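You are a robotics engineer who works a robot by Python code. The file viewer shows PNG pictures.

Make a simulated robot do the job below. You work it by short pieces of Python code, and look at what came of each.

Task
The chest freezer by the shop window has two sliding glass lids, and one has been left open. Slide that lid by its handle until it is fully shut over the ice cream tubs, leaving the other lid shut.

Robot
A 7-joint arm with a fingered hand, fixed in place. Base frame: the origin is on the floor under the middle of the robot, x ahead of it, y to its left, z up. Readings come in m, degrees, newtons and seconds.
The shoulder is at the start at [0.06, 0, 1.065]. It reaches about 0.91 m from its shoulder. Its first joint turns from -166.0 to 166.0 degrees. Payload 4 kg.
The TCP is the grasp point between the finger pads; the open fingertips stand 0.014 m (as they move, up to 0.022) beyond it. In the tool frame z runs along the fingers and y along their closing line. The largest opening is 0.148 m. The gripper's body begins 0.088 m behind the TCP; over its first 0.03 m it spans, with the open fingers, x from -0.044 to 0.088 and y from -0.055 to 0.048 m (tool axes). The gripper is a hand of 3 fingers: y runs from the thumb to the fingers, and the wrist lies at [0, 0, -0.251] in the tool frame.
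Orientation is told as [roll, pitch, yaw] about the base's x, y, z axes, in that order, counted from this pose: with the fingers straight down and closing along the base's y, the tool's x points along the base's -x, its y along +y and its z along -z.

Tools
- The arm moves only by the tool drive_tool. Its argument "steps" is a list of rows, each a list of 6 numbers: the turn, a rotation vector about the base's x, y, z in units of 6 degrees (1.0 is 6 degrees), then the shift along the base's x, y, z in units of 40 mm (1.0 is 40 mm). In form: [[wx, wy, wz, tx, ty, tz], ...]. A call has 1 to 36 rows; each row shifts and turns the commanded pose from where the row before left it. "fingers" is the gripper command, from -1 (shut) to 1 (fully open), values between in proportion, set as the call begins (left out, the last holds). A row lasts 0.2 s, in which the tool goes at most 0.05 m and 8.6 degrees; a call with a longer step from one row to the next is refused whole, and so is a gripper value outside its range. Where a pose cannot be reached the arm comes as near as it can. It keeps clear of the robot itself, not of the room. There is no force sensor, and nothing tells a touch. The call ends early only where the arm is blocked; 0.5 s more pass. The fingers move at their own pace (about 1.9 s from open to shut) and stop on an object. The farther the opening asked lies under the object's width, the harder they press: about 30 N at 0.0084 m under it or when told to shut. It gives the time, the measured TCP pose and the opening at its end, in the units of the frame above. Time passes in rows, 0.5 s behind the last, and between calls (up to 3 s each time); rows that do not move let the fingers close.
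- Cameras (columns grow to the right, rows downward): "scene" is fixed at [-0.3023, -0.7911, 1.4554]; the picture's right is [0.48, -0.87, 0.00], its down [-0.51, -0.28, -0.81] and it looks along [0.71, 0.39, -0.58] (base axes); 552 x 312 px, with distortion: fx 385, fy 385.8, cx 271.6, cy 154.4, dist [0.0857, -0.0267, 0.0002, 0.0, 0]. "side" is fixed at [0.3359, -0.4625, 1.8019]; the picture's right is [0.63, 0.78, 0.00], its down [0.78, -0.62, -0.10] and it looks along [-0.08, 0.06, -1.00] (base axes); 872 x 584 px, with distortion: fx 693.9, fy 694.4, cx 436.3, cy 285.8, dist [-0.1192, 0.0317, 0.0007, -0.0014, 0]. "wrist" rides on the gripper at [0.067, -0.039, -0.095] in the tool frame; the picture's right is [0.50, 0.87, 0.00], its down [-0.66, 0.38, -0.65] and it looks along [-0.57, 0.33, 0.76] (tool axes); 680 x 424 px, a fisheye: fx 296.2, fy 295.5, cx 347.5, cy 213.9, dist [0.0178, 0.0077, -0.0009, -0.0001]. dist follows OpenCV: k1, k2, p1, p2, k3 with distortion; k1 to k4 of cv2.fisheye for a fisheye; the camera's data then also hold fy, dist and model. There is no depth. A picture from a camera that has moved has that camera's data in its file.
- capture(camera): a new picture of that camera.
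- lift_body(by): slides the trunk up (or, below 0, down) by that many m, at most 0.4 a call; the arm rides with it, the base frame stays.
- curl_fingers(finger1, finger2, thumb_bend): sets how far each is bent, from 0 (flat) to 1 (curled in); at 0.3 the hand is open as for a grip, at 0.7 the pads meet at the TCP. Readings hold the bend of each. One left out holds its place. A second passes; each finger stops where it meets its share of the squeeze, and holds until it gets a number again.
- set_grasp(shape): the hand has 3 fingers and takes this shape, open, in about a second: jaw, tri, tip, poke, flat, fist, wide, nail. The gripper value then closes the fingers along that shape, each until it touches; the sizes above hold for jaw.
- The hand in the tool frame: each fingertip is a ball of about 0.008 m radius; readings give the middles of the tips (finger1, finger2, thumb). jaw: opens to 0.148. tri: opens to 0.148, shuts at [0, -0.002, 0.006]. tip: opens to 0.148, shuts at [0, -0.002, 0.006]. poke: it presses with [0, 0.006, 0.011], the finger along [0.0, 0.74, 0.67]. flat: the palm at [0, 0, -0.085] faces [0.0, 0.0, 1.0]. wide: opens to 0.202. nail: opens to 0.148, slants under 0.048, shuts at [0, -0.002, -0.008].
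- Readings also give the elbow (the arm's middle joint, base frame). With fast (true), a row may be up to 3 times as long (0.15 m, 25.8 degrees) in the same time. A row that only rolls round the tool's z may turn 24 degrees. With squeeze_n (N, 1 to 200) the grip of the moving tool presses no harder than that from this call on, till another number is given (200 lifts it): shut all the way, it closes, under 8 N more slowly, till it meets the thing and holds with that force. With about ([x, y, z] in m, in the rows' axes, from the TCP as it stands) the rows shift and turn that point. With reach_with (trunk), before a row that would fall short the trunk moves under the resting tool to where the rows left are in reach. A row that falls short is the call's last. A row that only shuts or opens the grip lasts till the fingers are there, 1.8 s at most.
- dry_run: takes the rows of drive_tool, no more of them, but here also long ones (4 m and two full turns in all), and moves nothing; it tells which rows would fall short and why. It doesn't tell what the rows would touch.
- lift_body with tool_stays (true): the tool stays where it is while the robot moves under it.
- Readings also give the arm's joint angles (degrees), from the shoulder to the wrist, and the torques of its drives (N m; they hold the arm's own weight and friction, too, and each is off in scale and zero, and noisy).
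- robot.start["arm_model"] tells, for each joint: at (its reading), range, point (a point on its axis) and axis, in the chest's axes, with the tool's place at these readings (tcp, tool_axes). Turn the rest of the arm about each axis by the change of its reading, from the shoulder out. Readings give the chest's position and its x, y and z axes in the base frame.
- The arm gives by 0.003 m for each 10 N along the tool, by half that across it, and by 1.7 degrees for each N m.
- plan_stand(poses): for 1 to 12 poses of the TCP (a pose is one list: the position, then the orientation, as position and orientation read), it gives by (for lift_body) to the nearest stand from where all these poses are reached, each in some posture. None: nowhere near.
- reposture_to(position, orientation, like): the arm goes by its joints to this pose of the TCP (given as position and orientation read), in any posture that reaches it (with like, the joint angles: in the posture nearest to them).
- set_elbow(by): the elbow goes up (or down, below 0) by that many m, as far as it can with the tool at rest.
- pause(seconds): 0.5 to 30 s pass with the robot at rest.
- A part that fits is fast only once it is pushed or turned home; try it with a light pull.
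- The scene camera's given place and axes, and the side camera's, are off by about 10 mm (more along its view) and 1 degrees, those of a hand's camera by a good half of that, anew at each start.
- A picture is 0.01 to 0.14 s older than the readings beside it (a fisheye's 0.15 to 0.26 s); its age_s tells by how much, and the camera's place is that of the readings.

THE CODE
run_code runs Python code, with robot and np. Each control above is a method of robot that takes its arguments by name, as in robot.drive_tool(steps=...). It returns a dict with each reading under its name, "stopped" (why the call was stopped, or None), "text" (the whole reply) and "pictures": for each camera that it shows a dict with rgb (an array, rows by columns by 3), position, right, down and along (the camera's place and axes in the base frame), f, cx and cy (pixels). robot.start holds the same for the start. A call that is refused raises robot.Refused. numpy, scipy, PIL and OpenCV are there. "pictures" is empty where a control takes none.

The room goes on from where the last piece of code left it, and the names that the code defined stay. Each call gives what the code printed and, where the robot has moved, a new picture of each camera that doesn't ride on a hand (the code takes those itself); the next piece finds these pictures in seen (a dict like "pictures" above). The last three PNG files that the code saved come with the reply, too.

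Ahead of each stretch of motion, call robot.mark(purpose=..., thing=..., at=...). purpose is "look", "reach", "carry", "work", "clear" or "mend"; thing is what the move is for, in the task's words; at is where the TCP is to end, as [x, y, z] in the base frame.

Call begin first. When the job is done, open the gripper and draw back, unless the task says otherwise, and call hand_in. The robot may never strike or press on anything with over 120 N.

Request:
begin()

```text
The code runs in /workdir/runs/start0.
clock: 0.0
position: [0.016, -0.419, 1.1273]
orientation: [0.0, 0.0, 0.0]
finger_gap: 0.1481
shape: jaw
bend: [0.3, 0.3, 0.3]
fingertips: [[0.0712, 0.0403, 0.0059], [-0.0705, 0.0406, 0.006], [0.0005, -0.0811, 0.0056]]
joint angles: [61.1, 13.1, -42.3, 88.4, 8.8, 81.9, 166.1]
joint torques: [0.12, -9.06, -1.15, -7.17, 0.05, -0.06, 0.05]
elbow: [0.088, -0.0991, 1.3884]
trunk travel left (down, up): [-0.5, 0.09]
chest position: [0.0, 0.0008, 1.0653]
chest axes: [[1.0, -0.0002, 0.0001], [0.0002, 1.0, 0.0], [-0.0001, 0.0, 1.0]]
at 0 s; pictures: scene, side
```

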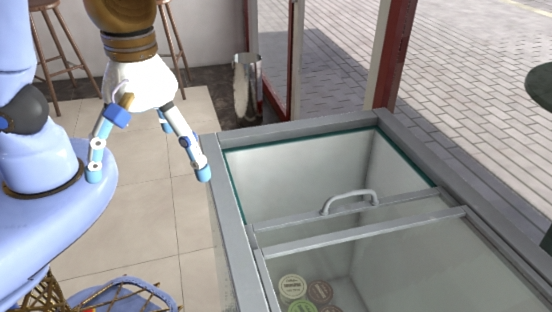

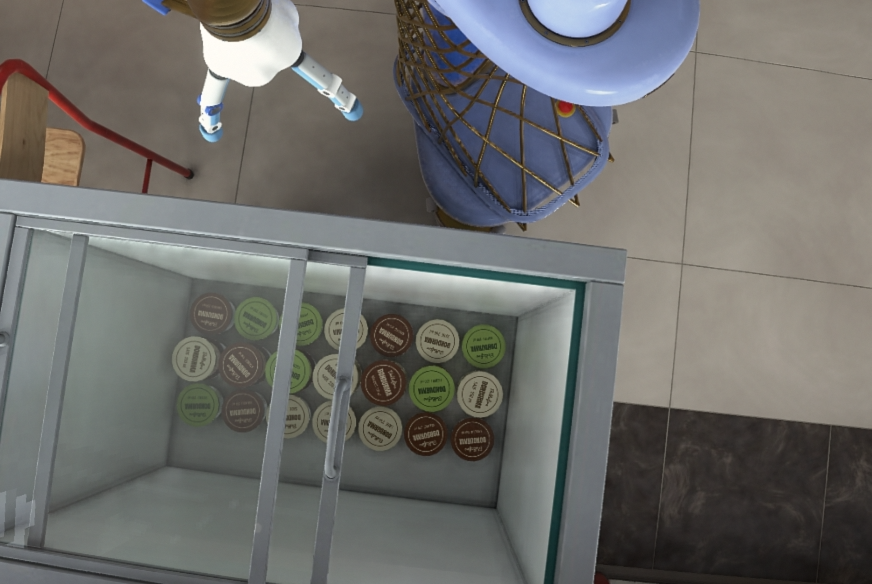

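```python
import numpy as np, cv2
from PIL import Image
s=robot.start
print(s.keys())
for k,v in s.items():
    if k not in('pictures','text'): print(k,v)
for c,p in s['pictures'].items():
    print(c,{k:v for k,v in p.items() if k!='rgb'})
P0={c:robot.capture(camera=c)['pictures'][c] for c in ['scene','side','wrist']}
print({k:v for k,v in P0['wrist'].items() if k!='rgb'})
Image.fromarray(P0['scene']['rgb']).resize((552*3,312*3),Image.LANCZOS).save('scene.png')
Image.fromarray(P0['side']['rgb']).resize((872*2,584*2),Image.LANCZOS).save('side.png')
Image.fromarray(P0['wrist']['rgb']).resize((680*2,424*2),Image.LANCZOS).save('wrist.png')
```

```text
dict_keys(['stopped', 'text', 'clock', 'position', 'orientation', 'finger_gap', 'shape', 'bend', 'fingertips', 'joint angles', 'joint torques', 'elbow', 'trunk travel left (down, up)', 'chest position', 'chest axes', 'pictures', 'arm_model'])
stopped None
clock 0.0
position [0.016, -0.419, 1.1273]
orientation [0.0, 0.0, 0.0]
finger_gap 0.1481
shape jaw
bend [0.3, 0.3, 0.3]
fingertips [[0.0712, 0.0403, 0.0059], [-0.0705, 0.0406, 0.006], [0.0005, -0.0811, 0.0056]]
joint angles [61.1, 13.1, -42.3, 88.4, 8.8, 81.9, 166.1]
joint torques [0.12, -9.06, -1.15, -7.17, 0.05, -0.06, 0.05]
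elbow [0.088, -0.0991, 1.3884]
trunk travel left (down, up) [-0.5, 0.09]
chest position [0.0, 0.0008, 1.0653]
chest axes [[1.0, -0.0002, 0.0001], [0.0002, 1.0, 0.0], [-0.0001, 0.0, 1.0]]
arm_model {'at': [61.11, 13.07, -42.25, 88.38, 8.82, 81.93, 166.12], 'range': [[-164.0, 164.0], [-84.0, 118.0], [-147.0, 147.0], [2.0, 147.0], [-164.0, 164.0], [-115.0, 115.0], [-172.0, 172.0]], 'point': [[0.06, 0.0, -0.1617], [0.0601, 0.0, 0.0002], [0.0711, -0.02, 0.0986], [0.0881, -0.1015, 0.322], [0.0678, -0.2072, 0.3432], [0.0156, -0.4187, 0.3125], [0.0156, -0.4187, 0.2425]], 'axis': [[-0.0001, 0.0, -1.0], [0.8755, 0.4832, -0.0001], [0.1093, -0.198, 0.9741], [0.9645, -0.2158, -0.1521], [-0.2371, -0.9614, -0.1398], [0.9709, -0.2394, -0.0004], [-0.0005, -0.0005, -1.0]], 'slides': [False, False, False, False, False, False, False], 'tcp': [0.0155, -0.4188, 0.0618], 'tool_axes': [[-1.0, -0.0004, 0.0005], [-0.0004, 1.0, -0.0005], [-0.0005, -0.0005, -1.0]]}
scene {'position': array([-0.3023, -0.7911,  1.4554]), 'right': array([ 0.4846, -0.8747,  0.    ]), 'down': array([-0.5114, -0.2833, -0.8113]), 'along': array([ 0.7097,  0.3932, -0.5846]), 'f': 385.0, 'cx': 271.6, 'cy': 154.4, 'fy': 385.8, 'dist': array([ 0.0857, -0.0267,  0.0002,  0.    ,  0.    ]), 'model': 'radial', 'age_s': 0.022}
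wrist {'position': array([-0.0513, -0.4577,  1.2209]), 'right': array([-0.4994,  0.8663,  0.0009]), 'down': array([0.6559, 0.3775, 0.6536]), 'along': array([ 0.5659,  0.327 , -0.7568]), 'f': 296.2, 'cx': 347.5, 'cy': 213.9, 'fy': 295.5, 'dist': array([ 0.0178,  0.0077, -0.0009, -0.0001]), 'model': 'fisheye', 'age_s': 0.198}
side {'position': array([ 0.3359, -0.4625,  1.8019]), 'right': array([0.627 , 0.7791, 0.    ]), 'down': array([ 0.7753, -0.6239, -0.0985]), 'along': array([-0.0767,  0.0617, -0.9951]), 'f': 693.9, 'cx': 436.3, 'cy': 285.8, 'fy': 694.4, 'dist': array([-0.1192,  0.0317,  0.0007, -0.0014,  0.    ]), 'model': 'radial', 'age_s': 0.03}
{'position': array([-0.0513, -0.4577,  1.2209]), 'right': array([-0.4994,  0.8663,  0.0009]), 'down': array([0.6559, 0.3775, 0.6536]), 'along': array([ 0.5659,  0.327 , -0.7568]), 'f': 296.2, 'cx': 347.5, 'cy': 213.9, 'fy': 295.5, 'dist': array([ 0.0178,  0.0077, -0.0009, -0.0001]), 'model': 'fisheye', 'age_s': 0.198}
at 0 s; pictures: scene.png, side.png, wrist.png
```

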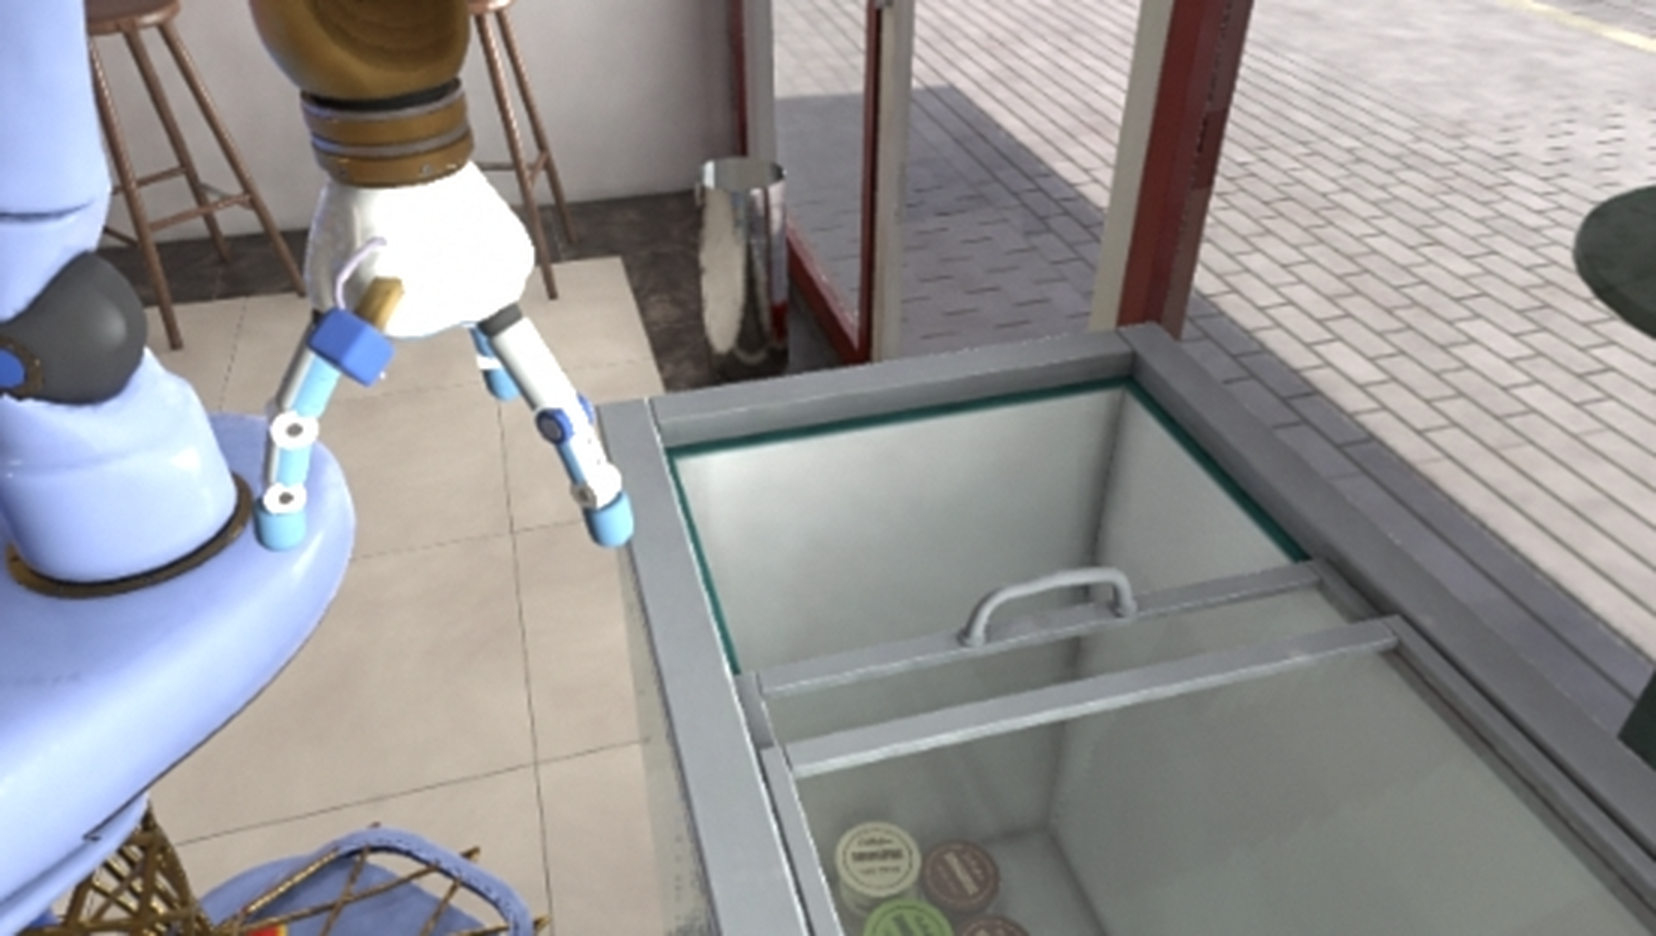

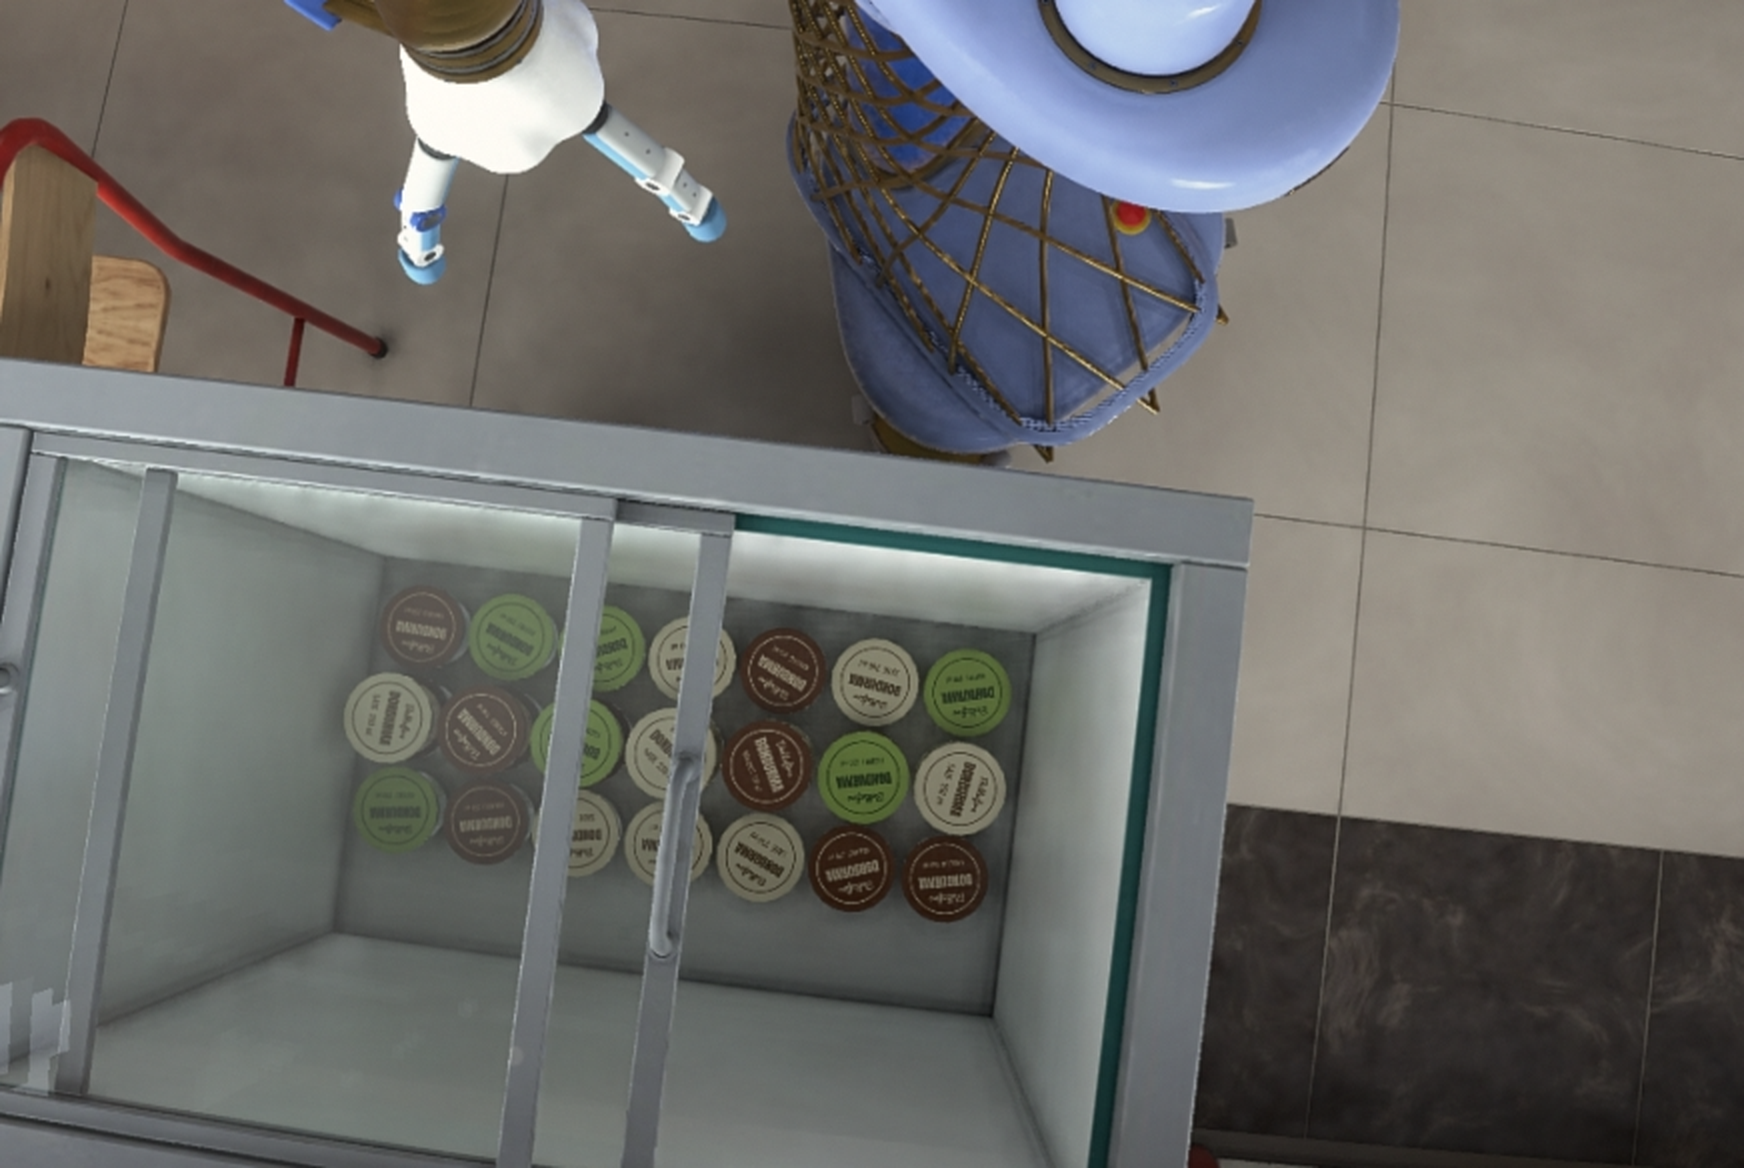

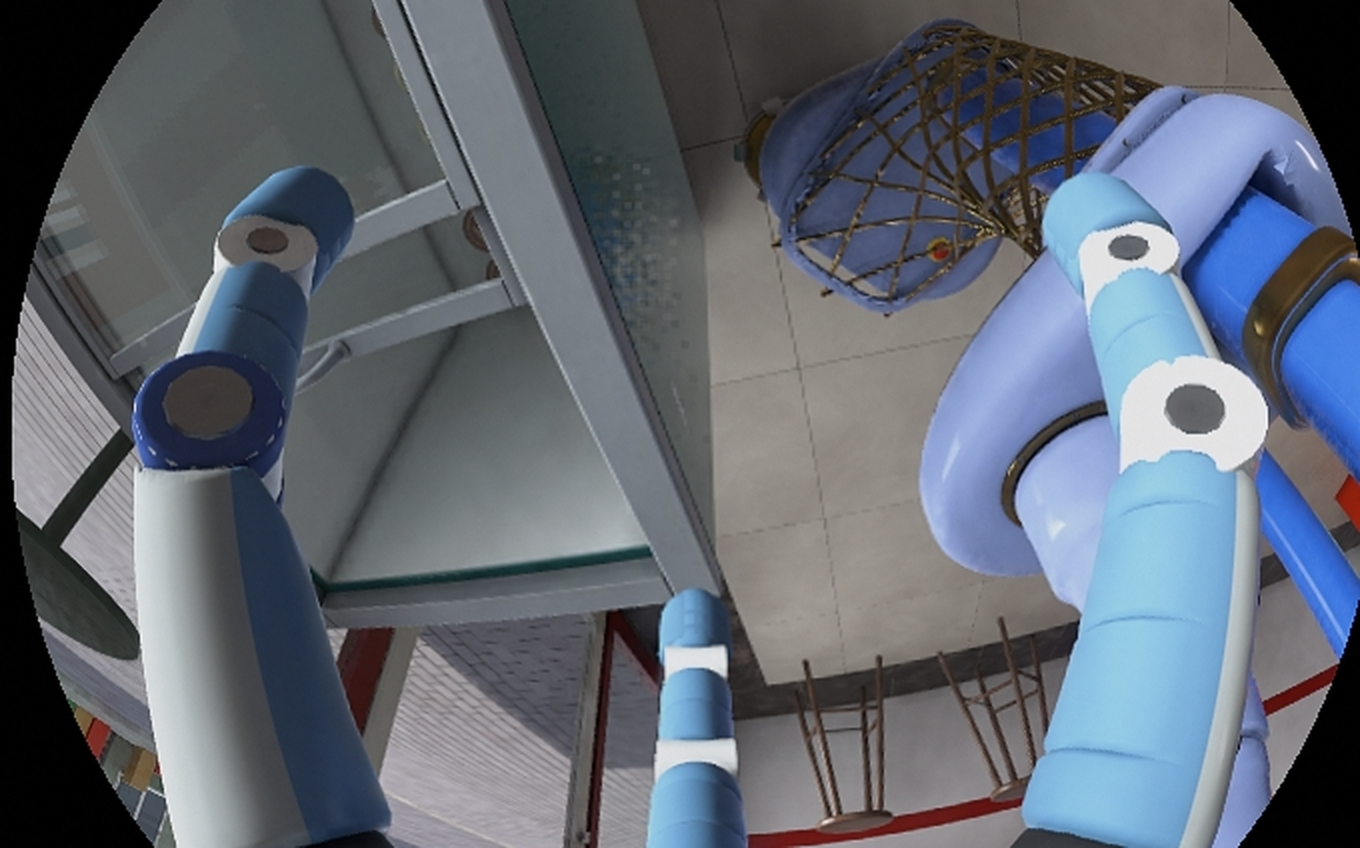

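```python
def Kd(p):
    K=np.array([[p['f'],0,p['cx']],[0,p['fy'],p['cy']],[0,0,1.]]);return K,np.array(p['dist'],float)
def ray(p,uv):
    K,d=Kd(p); a=np.array(uv,float).reshape(1,1,2)
    if p['model']=='fisheye': n=cv2.fisheye.undistortPoints(a,K,d.reshape(4,1))[0,0]
    else: n=cv2.undistortPointsIter(a,K,d,None,None,(3,100,1e-9))[0,0]
    v=n[0]*p['right']+n[1]*p['down']+p['along'];return np.array(p['position']),v/np.linalg.norm(v)
def proj(p,X):
    K,d=Kd(p);X=np.atleast_2d(X)-p['position']
    c=np.stack([X@p['right'],X@p['down'],X@p['along']],1)
    if p['model']=='fisheye': return cv2.fisheye.projectPoints(c.reshape(-1,1,3),np.zeros(3),np.zeros(3),K,d.reshape(4,1))[0][:,0]
    return cv2.projectPoints(c,np.zeros(3),np.zeros(3),K,d)[0][:,0]
def tri(*obs):
    A=np.zeros((3,3));b=np.zeros(3);R=[ray(p,uv) for p,uv in obs]
    for o,v in R:
        M=np.eye(3)-np.outer(v,v);A+=M;b+=M@o
    X=np.linalg.solve(A,b)
    return X,[float(np.linalg.norm(np.cross(X-o,v))) for o,v in R]
def onz(p,uv,z):
    o,v=ray(p,uv);return o+v*(z-o[2])/v[2]
def crop(p,box,s,name,grid=10,marks=None):
    from PIL import ImageDraw
    im=Image.fromarray(p['rgb']).crop(box);im=im.resize((im.width*s,im.height*s),Image.BICUBIC)
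    d=ImageDraw.Draw(im)
    for x in range((box[0]//grid+1)*grid,box[2],grid):
        X=(x-box[0]+.5)*s;d.line([(X,0),(X,8)],fill='yellow');d.text((X+2,8),str(x),fill='yellow')
    for y in range((box[1]//grid+1)*grid,box[3],grid):
        Y=(y-box[1]+.5)*s;d.line([(0,Y),(8,Y)],fill='yellow');d.text((10,Y-5),str(y),fill='yellow')
    if marks is not None:
        for u,v in marks:
            X=(u-box[0]+.5)*s;Y=(v-box[1]+.5)*s;d.ellipse([X-3,Y-3,X+3,Y+3],outline='red')
    im.save(name)
crop(P0['scene'],(300,170,400,230),12,'a.png')
crop(P0['side'],(290,360,380,500),8,'b.png')
crop(P0['scene'],(180,90,480,290),5,'c.png',grid=20)
```

```text
at 0 s; pictures: a.png, b.png, c.png
```

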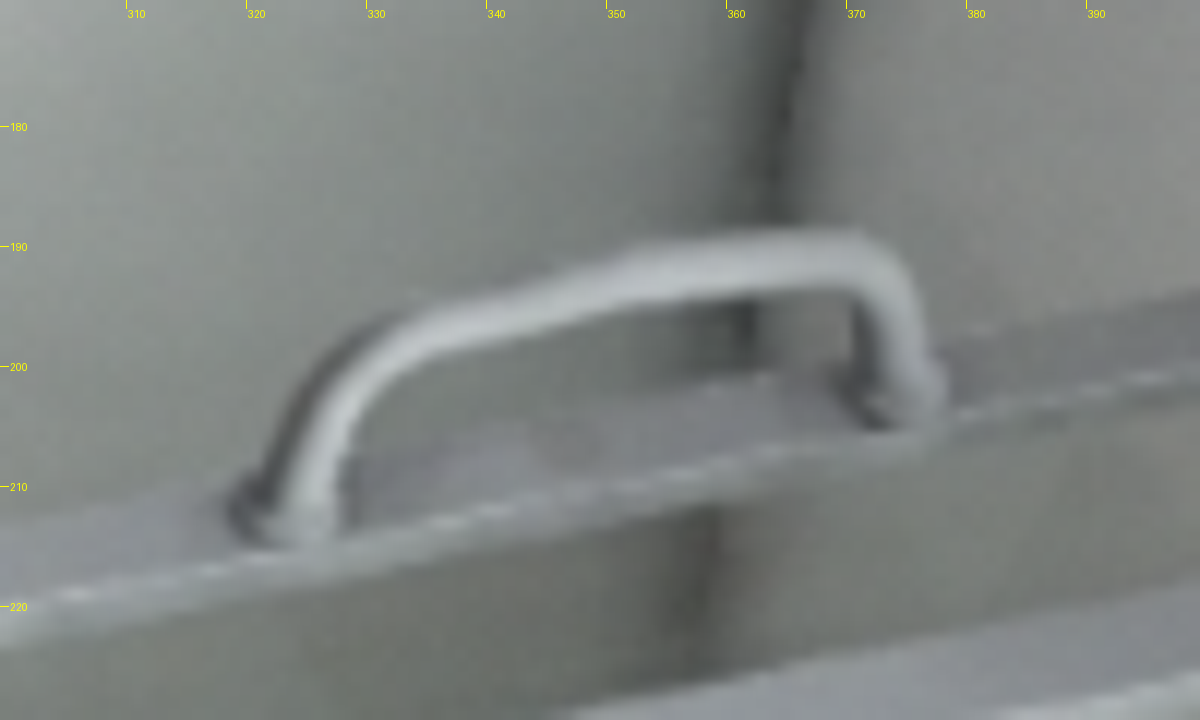

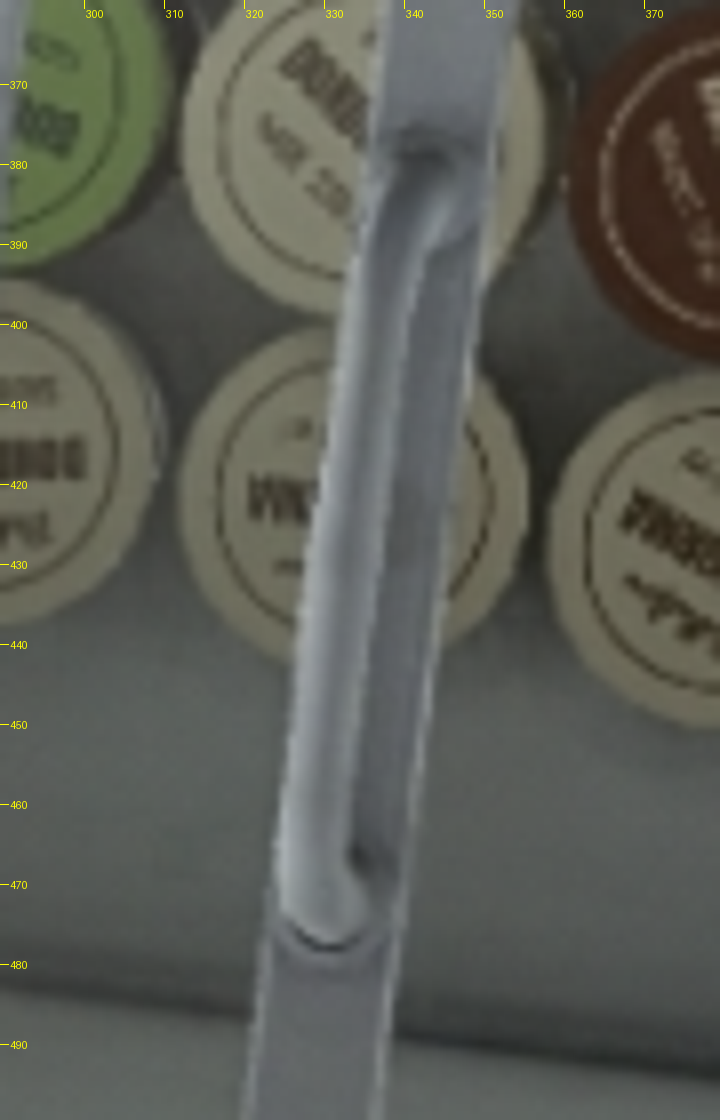

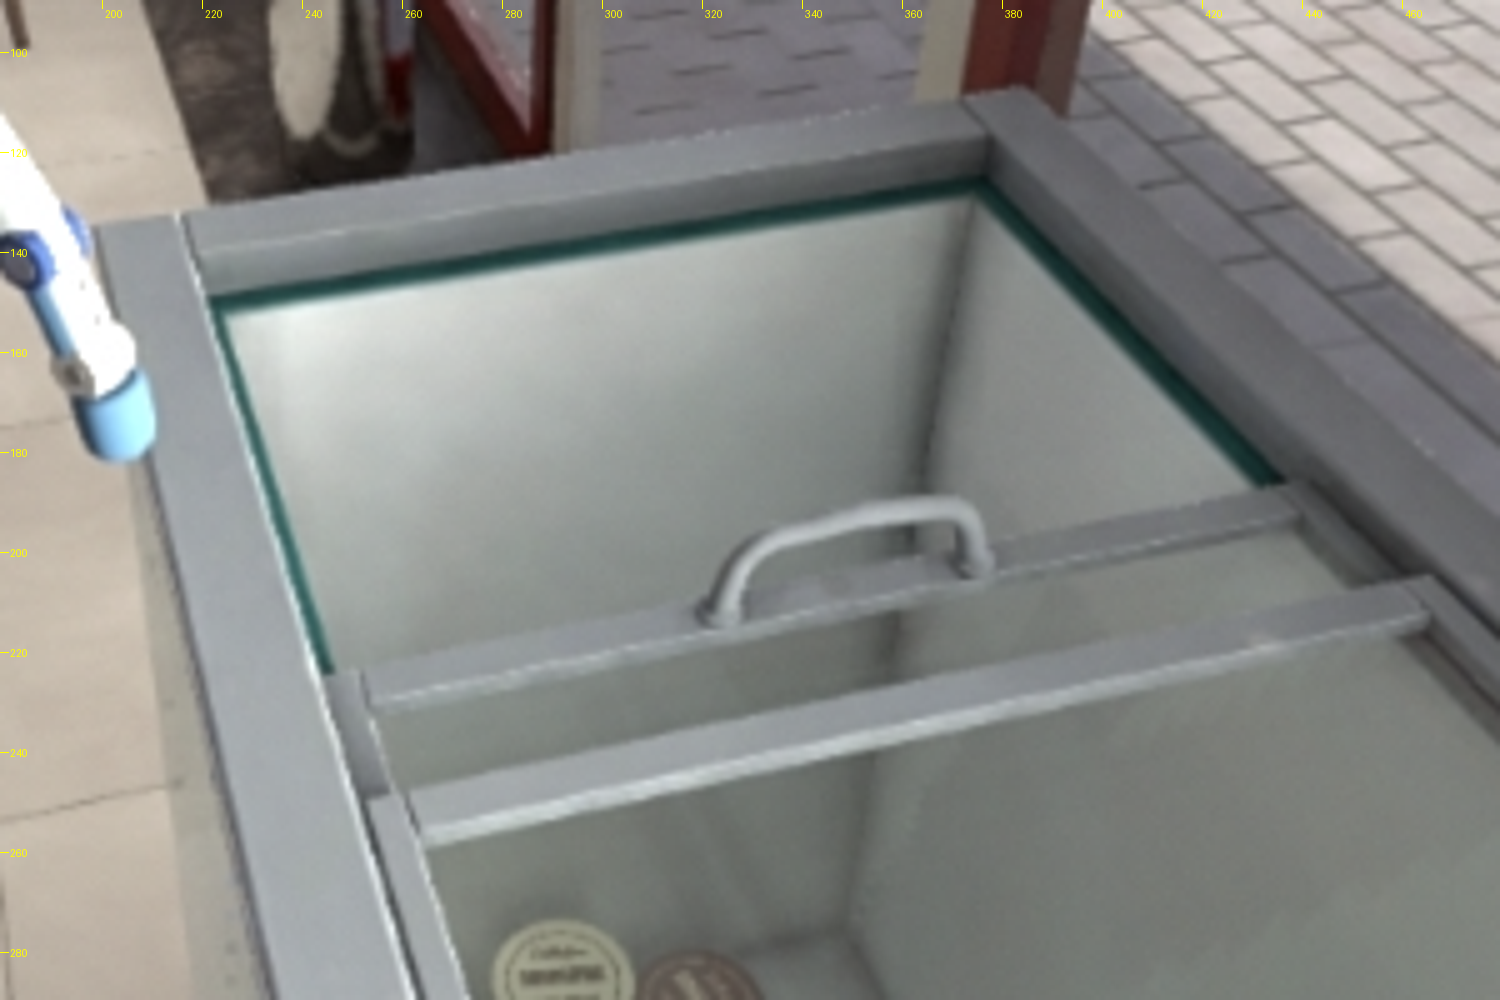

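```python
crop(P0['side'],(270,230,400,290),10,'a.png')
crop(P0['side'],(550,230,650,320),10,'b.png')
crop(P0['wrist'],(130,60,380,330),5,'c.png',grid=20)
```

```text
at 0 s; pictures: a.png, b.png, c.png
```

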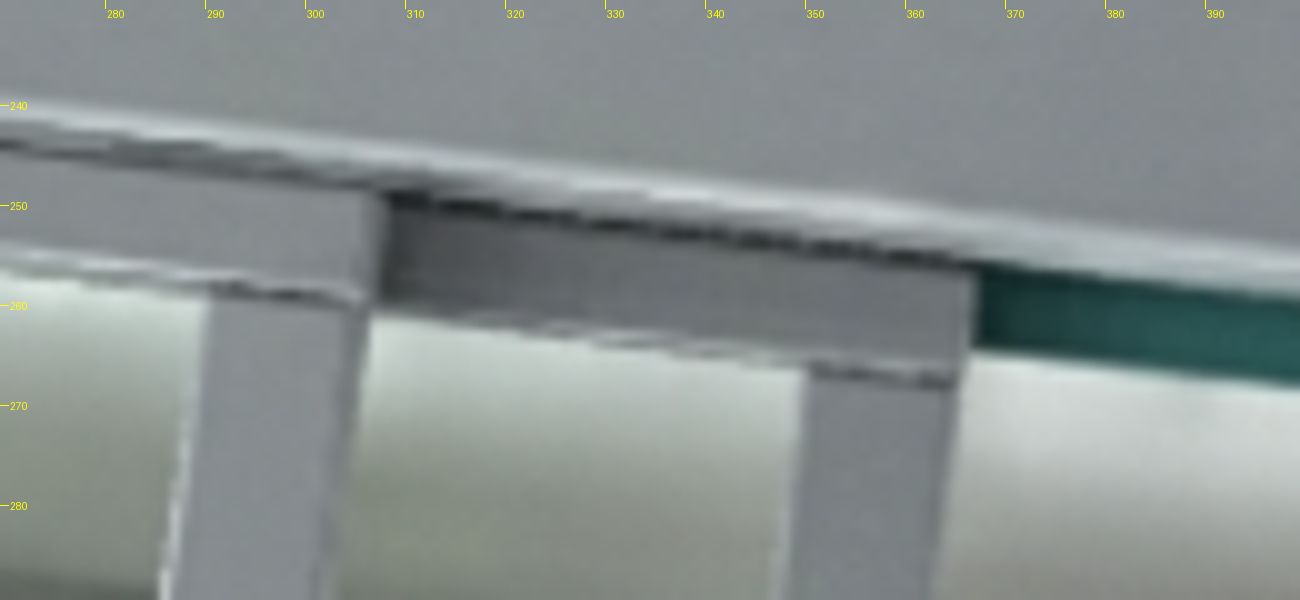

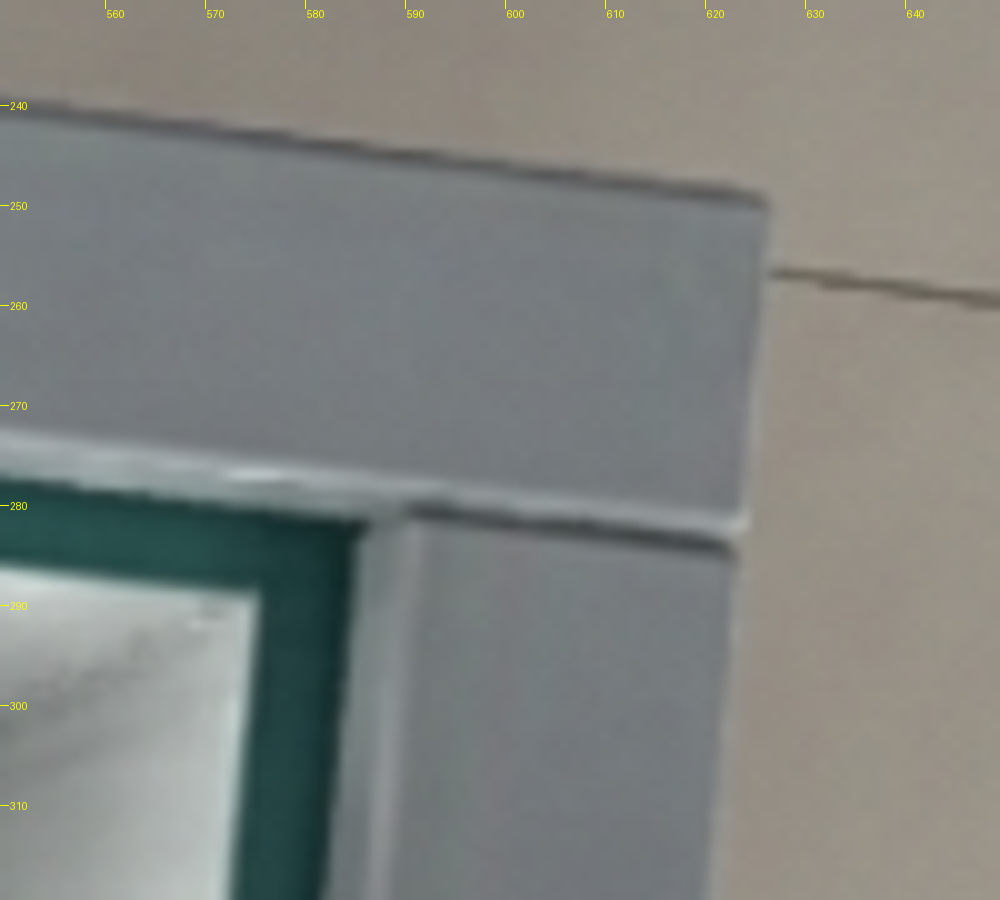

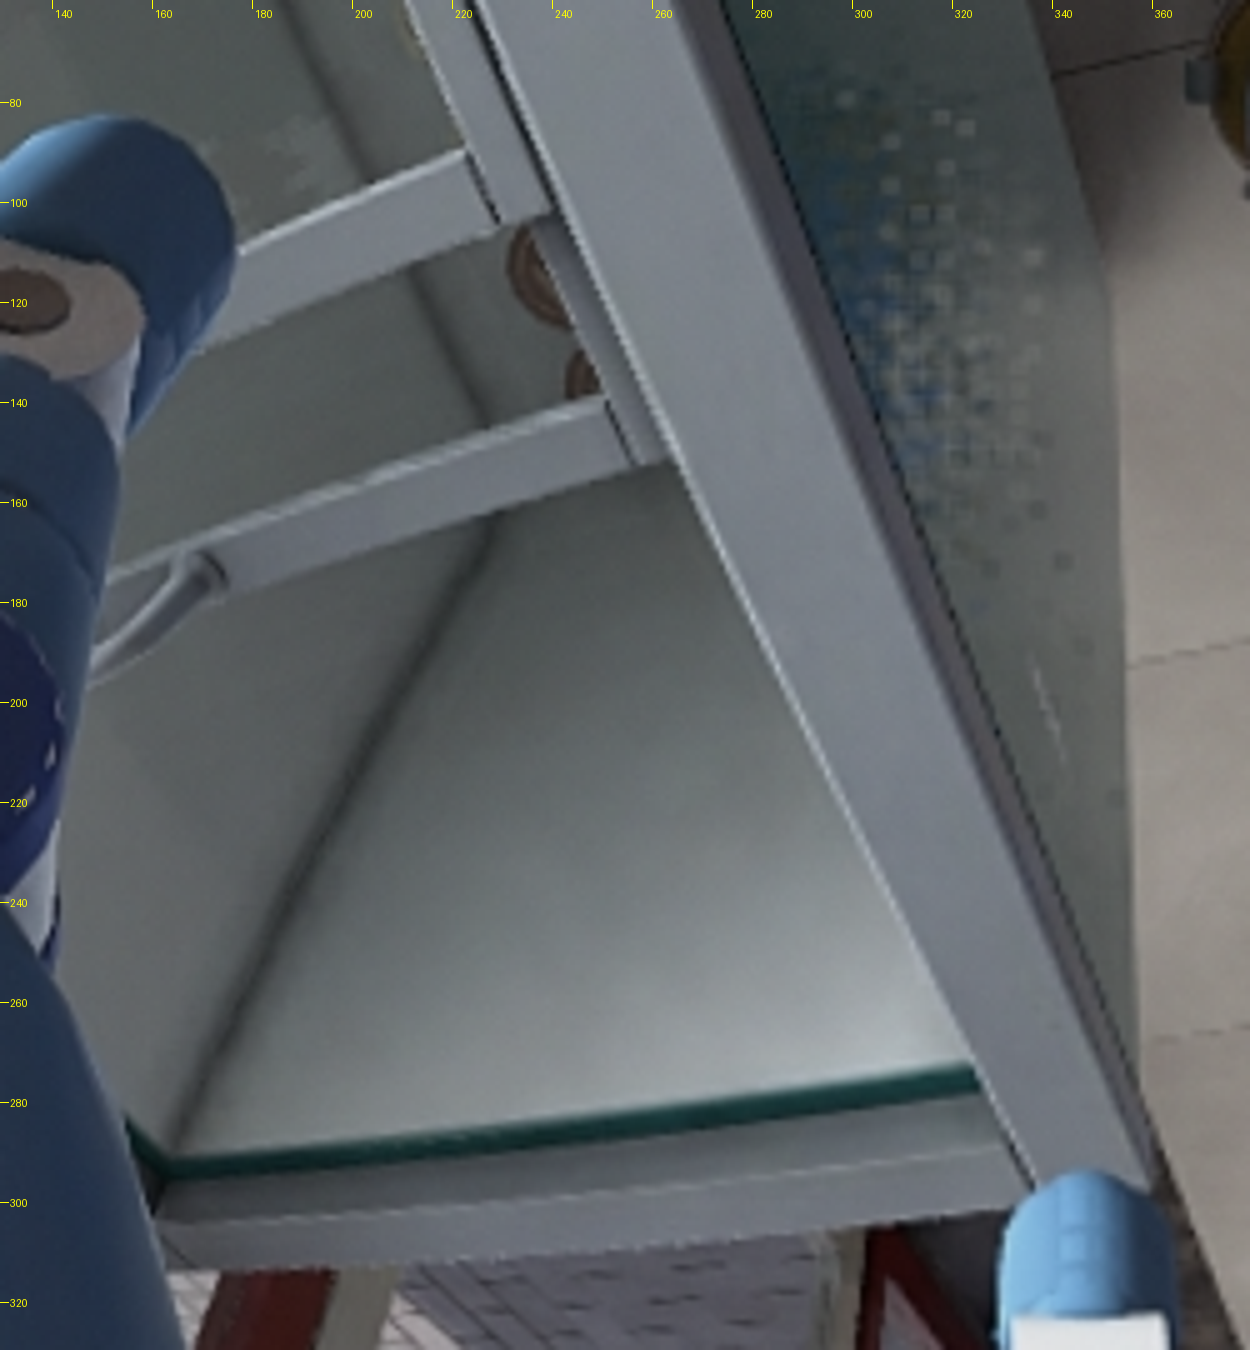

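```python
np.set_printoptions(precision=4,suppress=True)
S,D,W=P0['scene'],P0['side'],P0['wrist']
F={
'foot near':[(S,(323.5,212)),(D,(343,383)),(W,(170,174))],
'foot far':[(S,(374.3,202)),(D,(331,472))],
'bar mid':[(S,(351,192.7)),(D,(333,428))],
'lid corner joint front':[(S,(251.5,223.7)),(D,(365,267.5)),(W,(256.5,152.5))],
'lid corner joint back':[(S,(253.7,229.5)),(D,(350.3,266)),(W,(251,140))],
'upper joint front':[(S,(260.7,248)),(D,(305,259.7)),(W,(229,104))],
'upper joint back':[(S,(264.5,256)),(D,(290.3,258)),(W,(223,90))],
'rim inner corner top':[(S,(218.5,140)),(D,(590,280.3)),(W,(330.5,288))],
'rim joint outer':[(S,(215.3,132)),(D,(623,283.7))],
'rim outer corner':[(S,(198,134.5)),(D,(626,249.5))],
'seal inner corner':[(S,(225,152.5)),(D,(575.3,289))],
'seal far inner':[(S,(374.5,128.7)),(W,(164,291))],
'rim far inner top':[(S,(377,116.5)),(W,(160,304.5))],
}
X={}
for k,o in F.items():
    X[k],e=tri(*o);print(k,X[k],np.round(e,4))
    if len(o)==3: print('    SD',tri(*o[:2])[0],'DW',tri(*o[1:])[0])
# fingertips check
tcp=np.array(s['position']);Rt=np.diag([-1,1,-1.])
T=tcp+np.array(s['fingertips'])@Rt.T
print(T,proj(S,T),proj(D,T),proj(W,T),sep='\n')
crop(S,(70,90,230,200),8,'a.png',marks=proj(S,T))
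crop(D,(180,60,380,160),7,'b.png',marks=proj(D,T))
crop(W,(0,0,680,424),2,'c.png',grid=50,marks=proj(W,T))
```

```text
foot near [ 0.2877 -0.5905  0.8591] [0.0032 0.0055 0.0025]
    SD [ 0.2885 -0.5892  0.8569] DW [ 0.2862 -0.5883  0.8619]
foot far [ 0.3719 -0.6763  0.8583] [0.0046 0.0046]
bar mid [ 0.3284 -0.631   0.9   ] [0.0057 0.0057]
lid corner joint front [ 0.1838 -0.4693  0.8568] [0.0034 0.0053 0.0021]
    SD [ 0.1837 -0.468   0.8549] DW [ 0.1825 -0.4677  0.861 ]
lid corner joint back [ 0.1693 -0.4835  0.8583] [0.0033 0.0048 0.0019]
    SD [ 0.1697 -0.4823  0.8577] DW [ 0.168  -0.482   0.8601]
upper joint front [ 0.1254 -0.5268  0.871 ] [0.0029 0.0055 0.0029]
    SD [ 0.1261 -0.525   0.8692] DW [ 0.1243 -0.5252  0.8736]
upper joint back [ 0.1113 -0.5415  0.8707] [0.0044 0.006  0.0023]
    SD [ 0.1122 -0.5402  0.8697] DW [ 0.1097 -0.5391  0.8737]
rim inner corner top [ 0.3899 -0.2412  0.8777] [0.0026 0.0024 0.0019]
    SD [ 0.39   -0.2402  0.8751] DW [ 0.389  -0.2411  0.8808]
rim joint outer [ 0.422  -0.2069  0.8726] [0.0018 0.0018]
rim outer corner [ 0.3888 -0.1726  0.8722] [0.0013 0.0013]
seal inner corner [ 0.3891 -0.2573  0.8401] [0.0037 0.0037]
seal far inner [ 0.707  -0.5829  0.8434] [0.002 0.002]
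rim far inner top [ 0.7192 -0.5808  0.8791] [0.0027 0.0027]
[[-0.0552 -0.3787  1.1214]
 [ 0.0865 -0.3784  1.1213]
 [ 0.0155 -0.5001  1.1217]]
[[ 94.5628 174.8628]
 [166.0315 127.0085]
 [199.0288 173.0425]]
[[265.2503  11.8338]
 [347.2197 110.5646]
 [211.6991 131.7567]]
[[526.3357 118.0418]
 [347.1639 302.3337]
 [168.8048 119.8385]]
at 0 s; pictures: a.png, b.png, c.png
```

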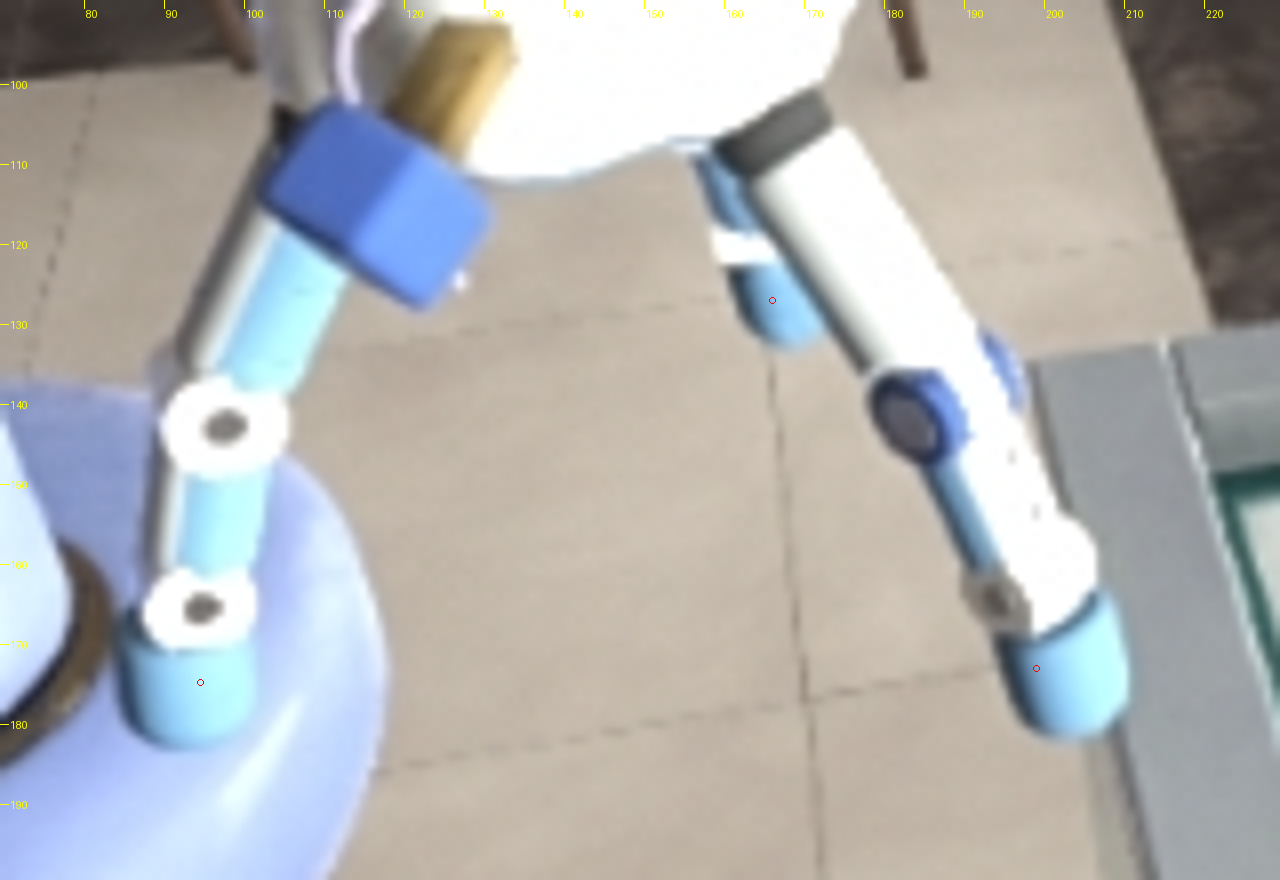

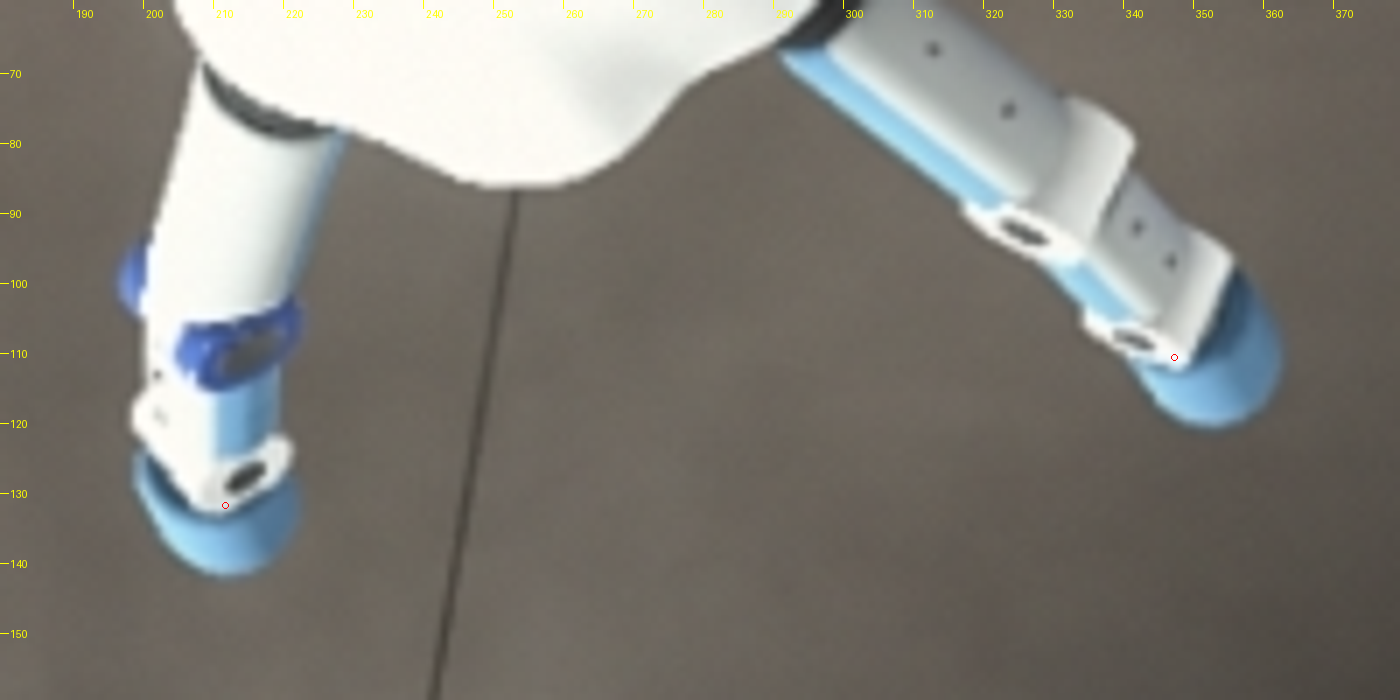

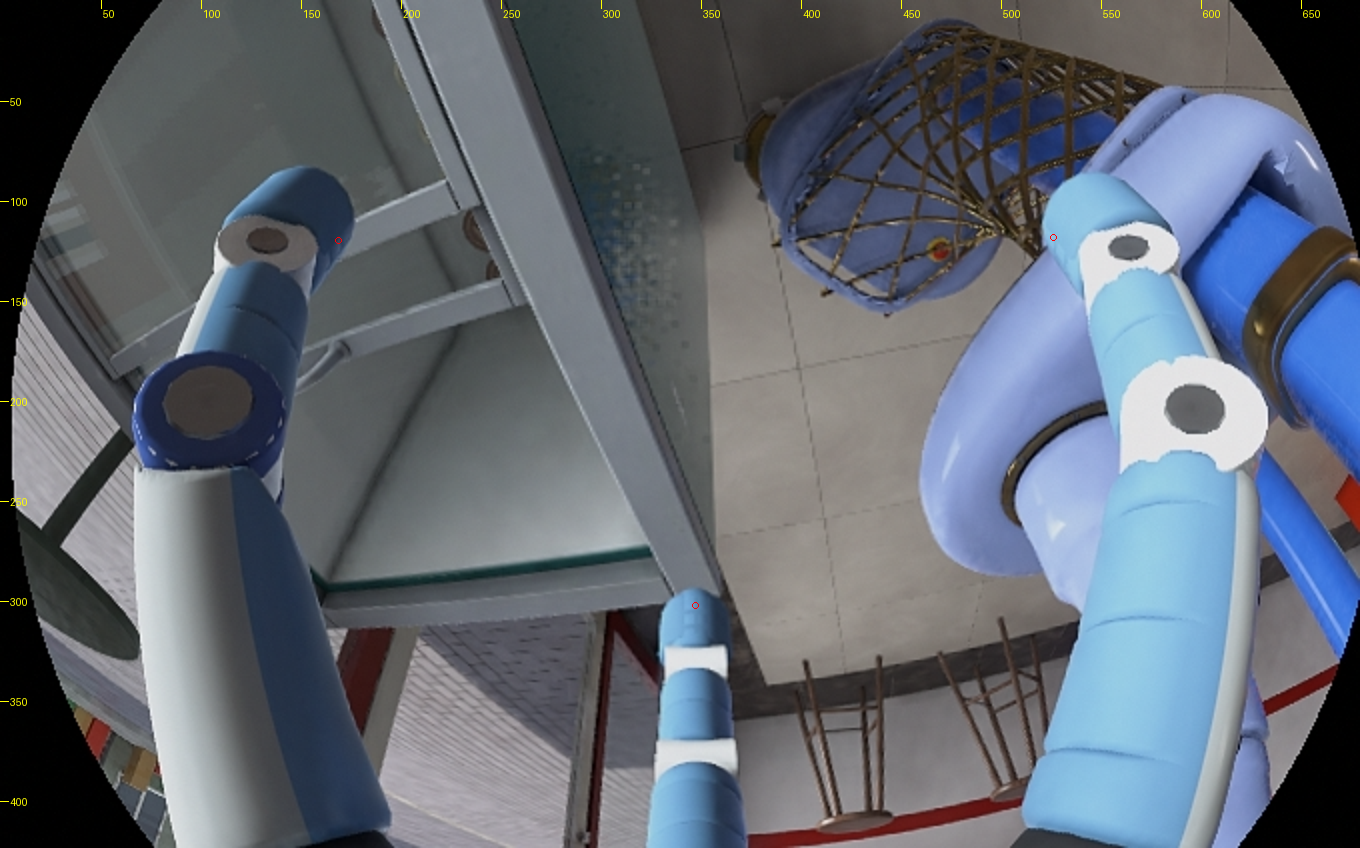

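```python
from scipy.spatial.transform import Rotation as Ro, Slerp
# direction of the rim from the side picture: outer edge, sub-pixel
g=cv2.cvtColor(D['rgb'],cv2.COLOR_RGB2GRAY).astype(float)
pts=[]
for x in list(range(200,380,10))+list(range(530,620,10)):
    y0=int(round(179+(249.5-179)*x/626)); col=g[y0-6:y0+7,x-1:x+2].mean(1)
    d=np.diff(col);i=np.argmax(d); pts.append((x,y0-6+i+.5))
Q=np.array([onz(D,p,0.876) for p in pts]);c=np.polyfit(Q[:,0],Q[:,1],1);print('rim dir',np.degrees(np.arctan(c[0])),np.std(Q[:,1]-np.polyval(c,Q[:,0])))
a,b=onz(D,(365,267.5),.858),onz(D,(326,583),.858);print('lid edge dir',np.degrees(np.arctan2(*(b-a)[[1,0]])))
a,b=onz(D,(575.3,289),.843),onz(D,(545,583),.843);print('seal dir',np.degrees(np.arctan2(*(b-a)[[1,0]])))
d=X['rim far inner top']-X['rim inner corner top'];print(np.degrees(np.arctan2(d[1],d[0])))
R0=np.diag([-1,1,-1.])
def Rtool(o): return Ro.from_euler('xyz',o,degrees=True).as_matrix()@R0
def ori(R): return Ro.from_matrix(R@R0.T).as_euler('xyz',degrees=True)
def rows_of(Ps,Rs):
    return [list(np.r_[Ro.from_matrix(Rs[i+1]@Rs[i].T).as_rotvec(degrees=True)/6,(Ps[i+1]-Ps[i])/.04]) for i in range(len(Ps)-1)]
ang=np.radians(44.5);u=np.array([np.cos(ang),np.sin(ang),0]);v=np.array([np.sin(ang),-np.cos(ang),0])
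H=np.array([0.329,-0.632,0.90])
p0=np.array(s['position'])
for yaw in(-45.5,134.5):
  for tilt in (0,10,15,20):
    Rg=Ro.from_rotvec(u*np.radians(-tilt)).as_matrix()@Rtool([0,0,yaw])
    if Rg[:,2]@v<0: Rg=Ro.from_rotvec(u*np.radians(tilt)).as_matrix()@Rtool([0,0,yaw])
    r=robot.dry_run(steps=rows_of([p0,H-0.08*Rg[:,2],H,H+.31*u],[R0,Rg,Rg,Rg]))
    print(yaw,tilt,ori(Rg),r['text'])
```

```text
rim dir 44.395826808730355 0.0006130752897067115
lid edge dir -45.511668723833004
seal dir -45.268989123463
-45.88183900666932
-45.5 0 [  0.    0.  -45.5] would fall short: row 1, 2, 3 (row 1: joint 6, 7 at its end (1 is at the shoulder); short by 0.216 m and 24.0 degrees; another posture of the arm reaches the last pose; with reach_with the robot looks for a place from which the rows are in reach)
fingertips at the last pose, as now bent (base frame): [[0.529, -0.335, 0.893], [0.629, -0.436, 0.893], [0.491, -0.472, 0.893]]
-45.5 10 [ -0.  -10.  -45.5] would fall short: row 1, 2, 3 (row 1: joint 6, 7 at its end (1 is at the shoulder); short by 0.197 m and 23.0 degrees; another posture of the arm reaches the last pose; with reach_with the robot looks for a place from which the rows are in reach)
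fingertips at the last pose, as now bent (base frame): [[0.53, -0.337, 0.881], [0.629, -0.436, 0.906], [0.492, -0.473, 0.893]]
-45.5 15 [  0.  -15.  -45.5] would fall short: row 1, 2, 3 (row 1: joint 6, 7 at its end (1 is at the shoulder); short by 0.186 m and 23.0 degrees; another posture of the arm reaches the last pose; with reach_with the robot looks for a place from which the rows are in reach)
fingertips at the last pose, as now bent (base frame): [[0.532, -0.338, 0.875], [0.628, -0.436, 0.912], [0.492, -0.473, 0.894]]
-45.5 20 [ -0.  -20.  -45.5] would fall short: row 1, 2, 3 (row 1: joint 6, 7 at its end (1 is at the shoulder); short by 0.175 m and 23.0 degrees; another posture of the arm reaches the last pose; with reach_with the robot looks for a place from which the rows are in reach)
fingertips at the last pose, as now bent (base frame): [[0.533, -0.34, 0.869], [0.627, -0.435, 0.918], [0.492, -0.473, 0.894]]
134.5 0 [  0.    0.  134.5] would fall short: row 1, 2, 3 (row 1: the arm is stretched; short by 0.065 m and 21.0 degrees; another posture of the arm reaches the last pose; with reach_with the robot looks for a place from which the rows are in reach)
fingertips at the last pose, as now bent (base frame): [[0.57, -0.494, 0.893], [0.471, -0.393, 0.893], [0.608, -0.357, 0.893]]
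134.5 10 [  0.   10.  134.5] every row is in reach
fingertips at the last pose, as now bent (base frame): [[0.57, -0.494, 0.906], [0.472, -0.394, 0.881], [0.609, -0.358, 0.893]]
134.5 15 [  0.   15.  134.5] every row is in reach
fingertips at the last pose, as now bent (base frame): [[0.569, -0.493, 0.912], [0.473, -0.396, 0.875], [0.609, -0.358, 0.894]]
134.5 20 [  0.   20.  134.5] every row is in reach
fingertips at the last pose, as now bent (base frame): [[0.569, -0.492, 0.918], [0.475, -0.397, 0.869], [0.609, -0.358, 0.894]]
at 0 s; pictures: scene, side
```

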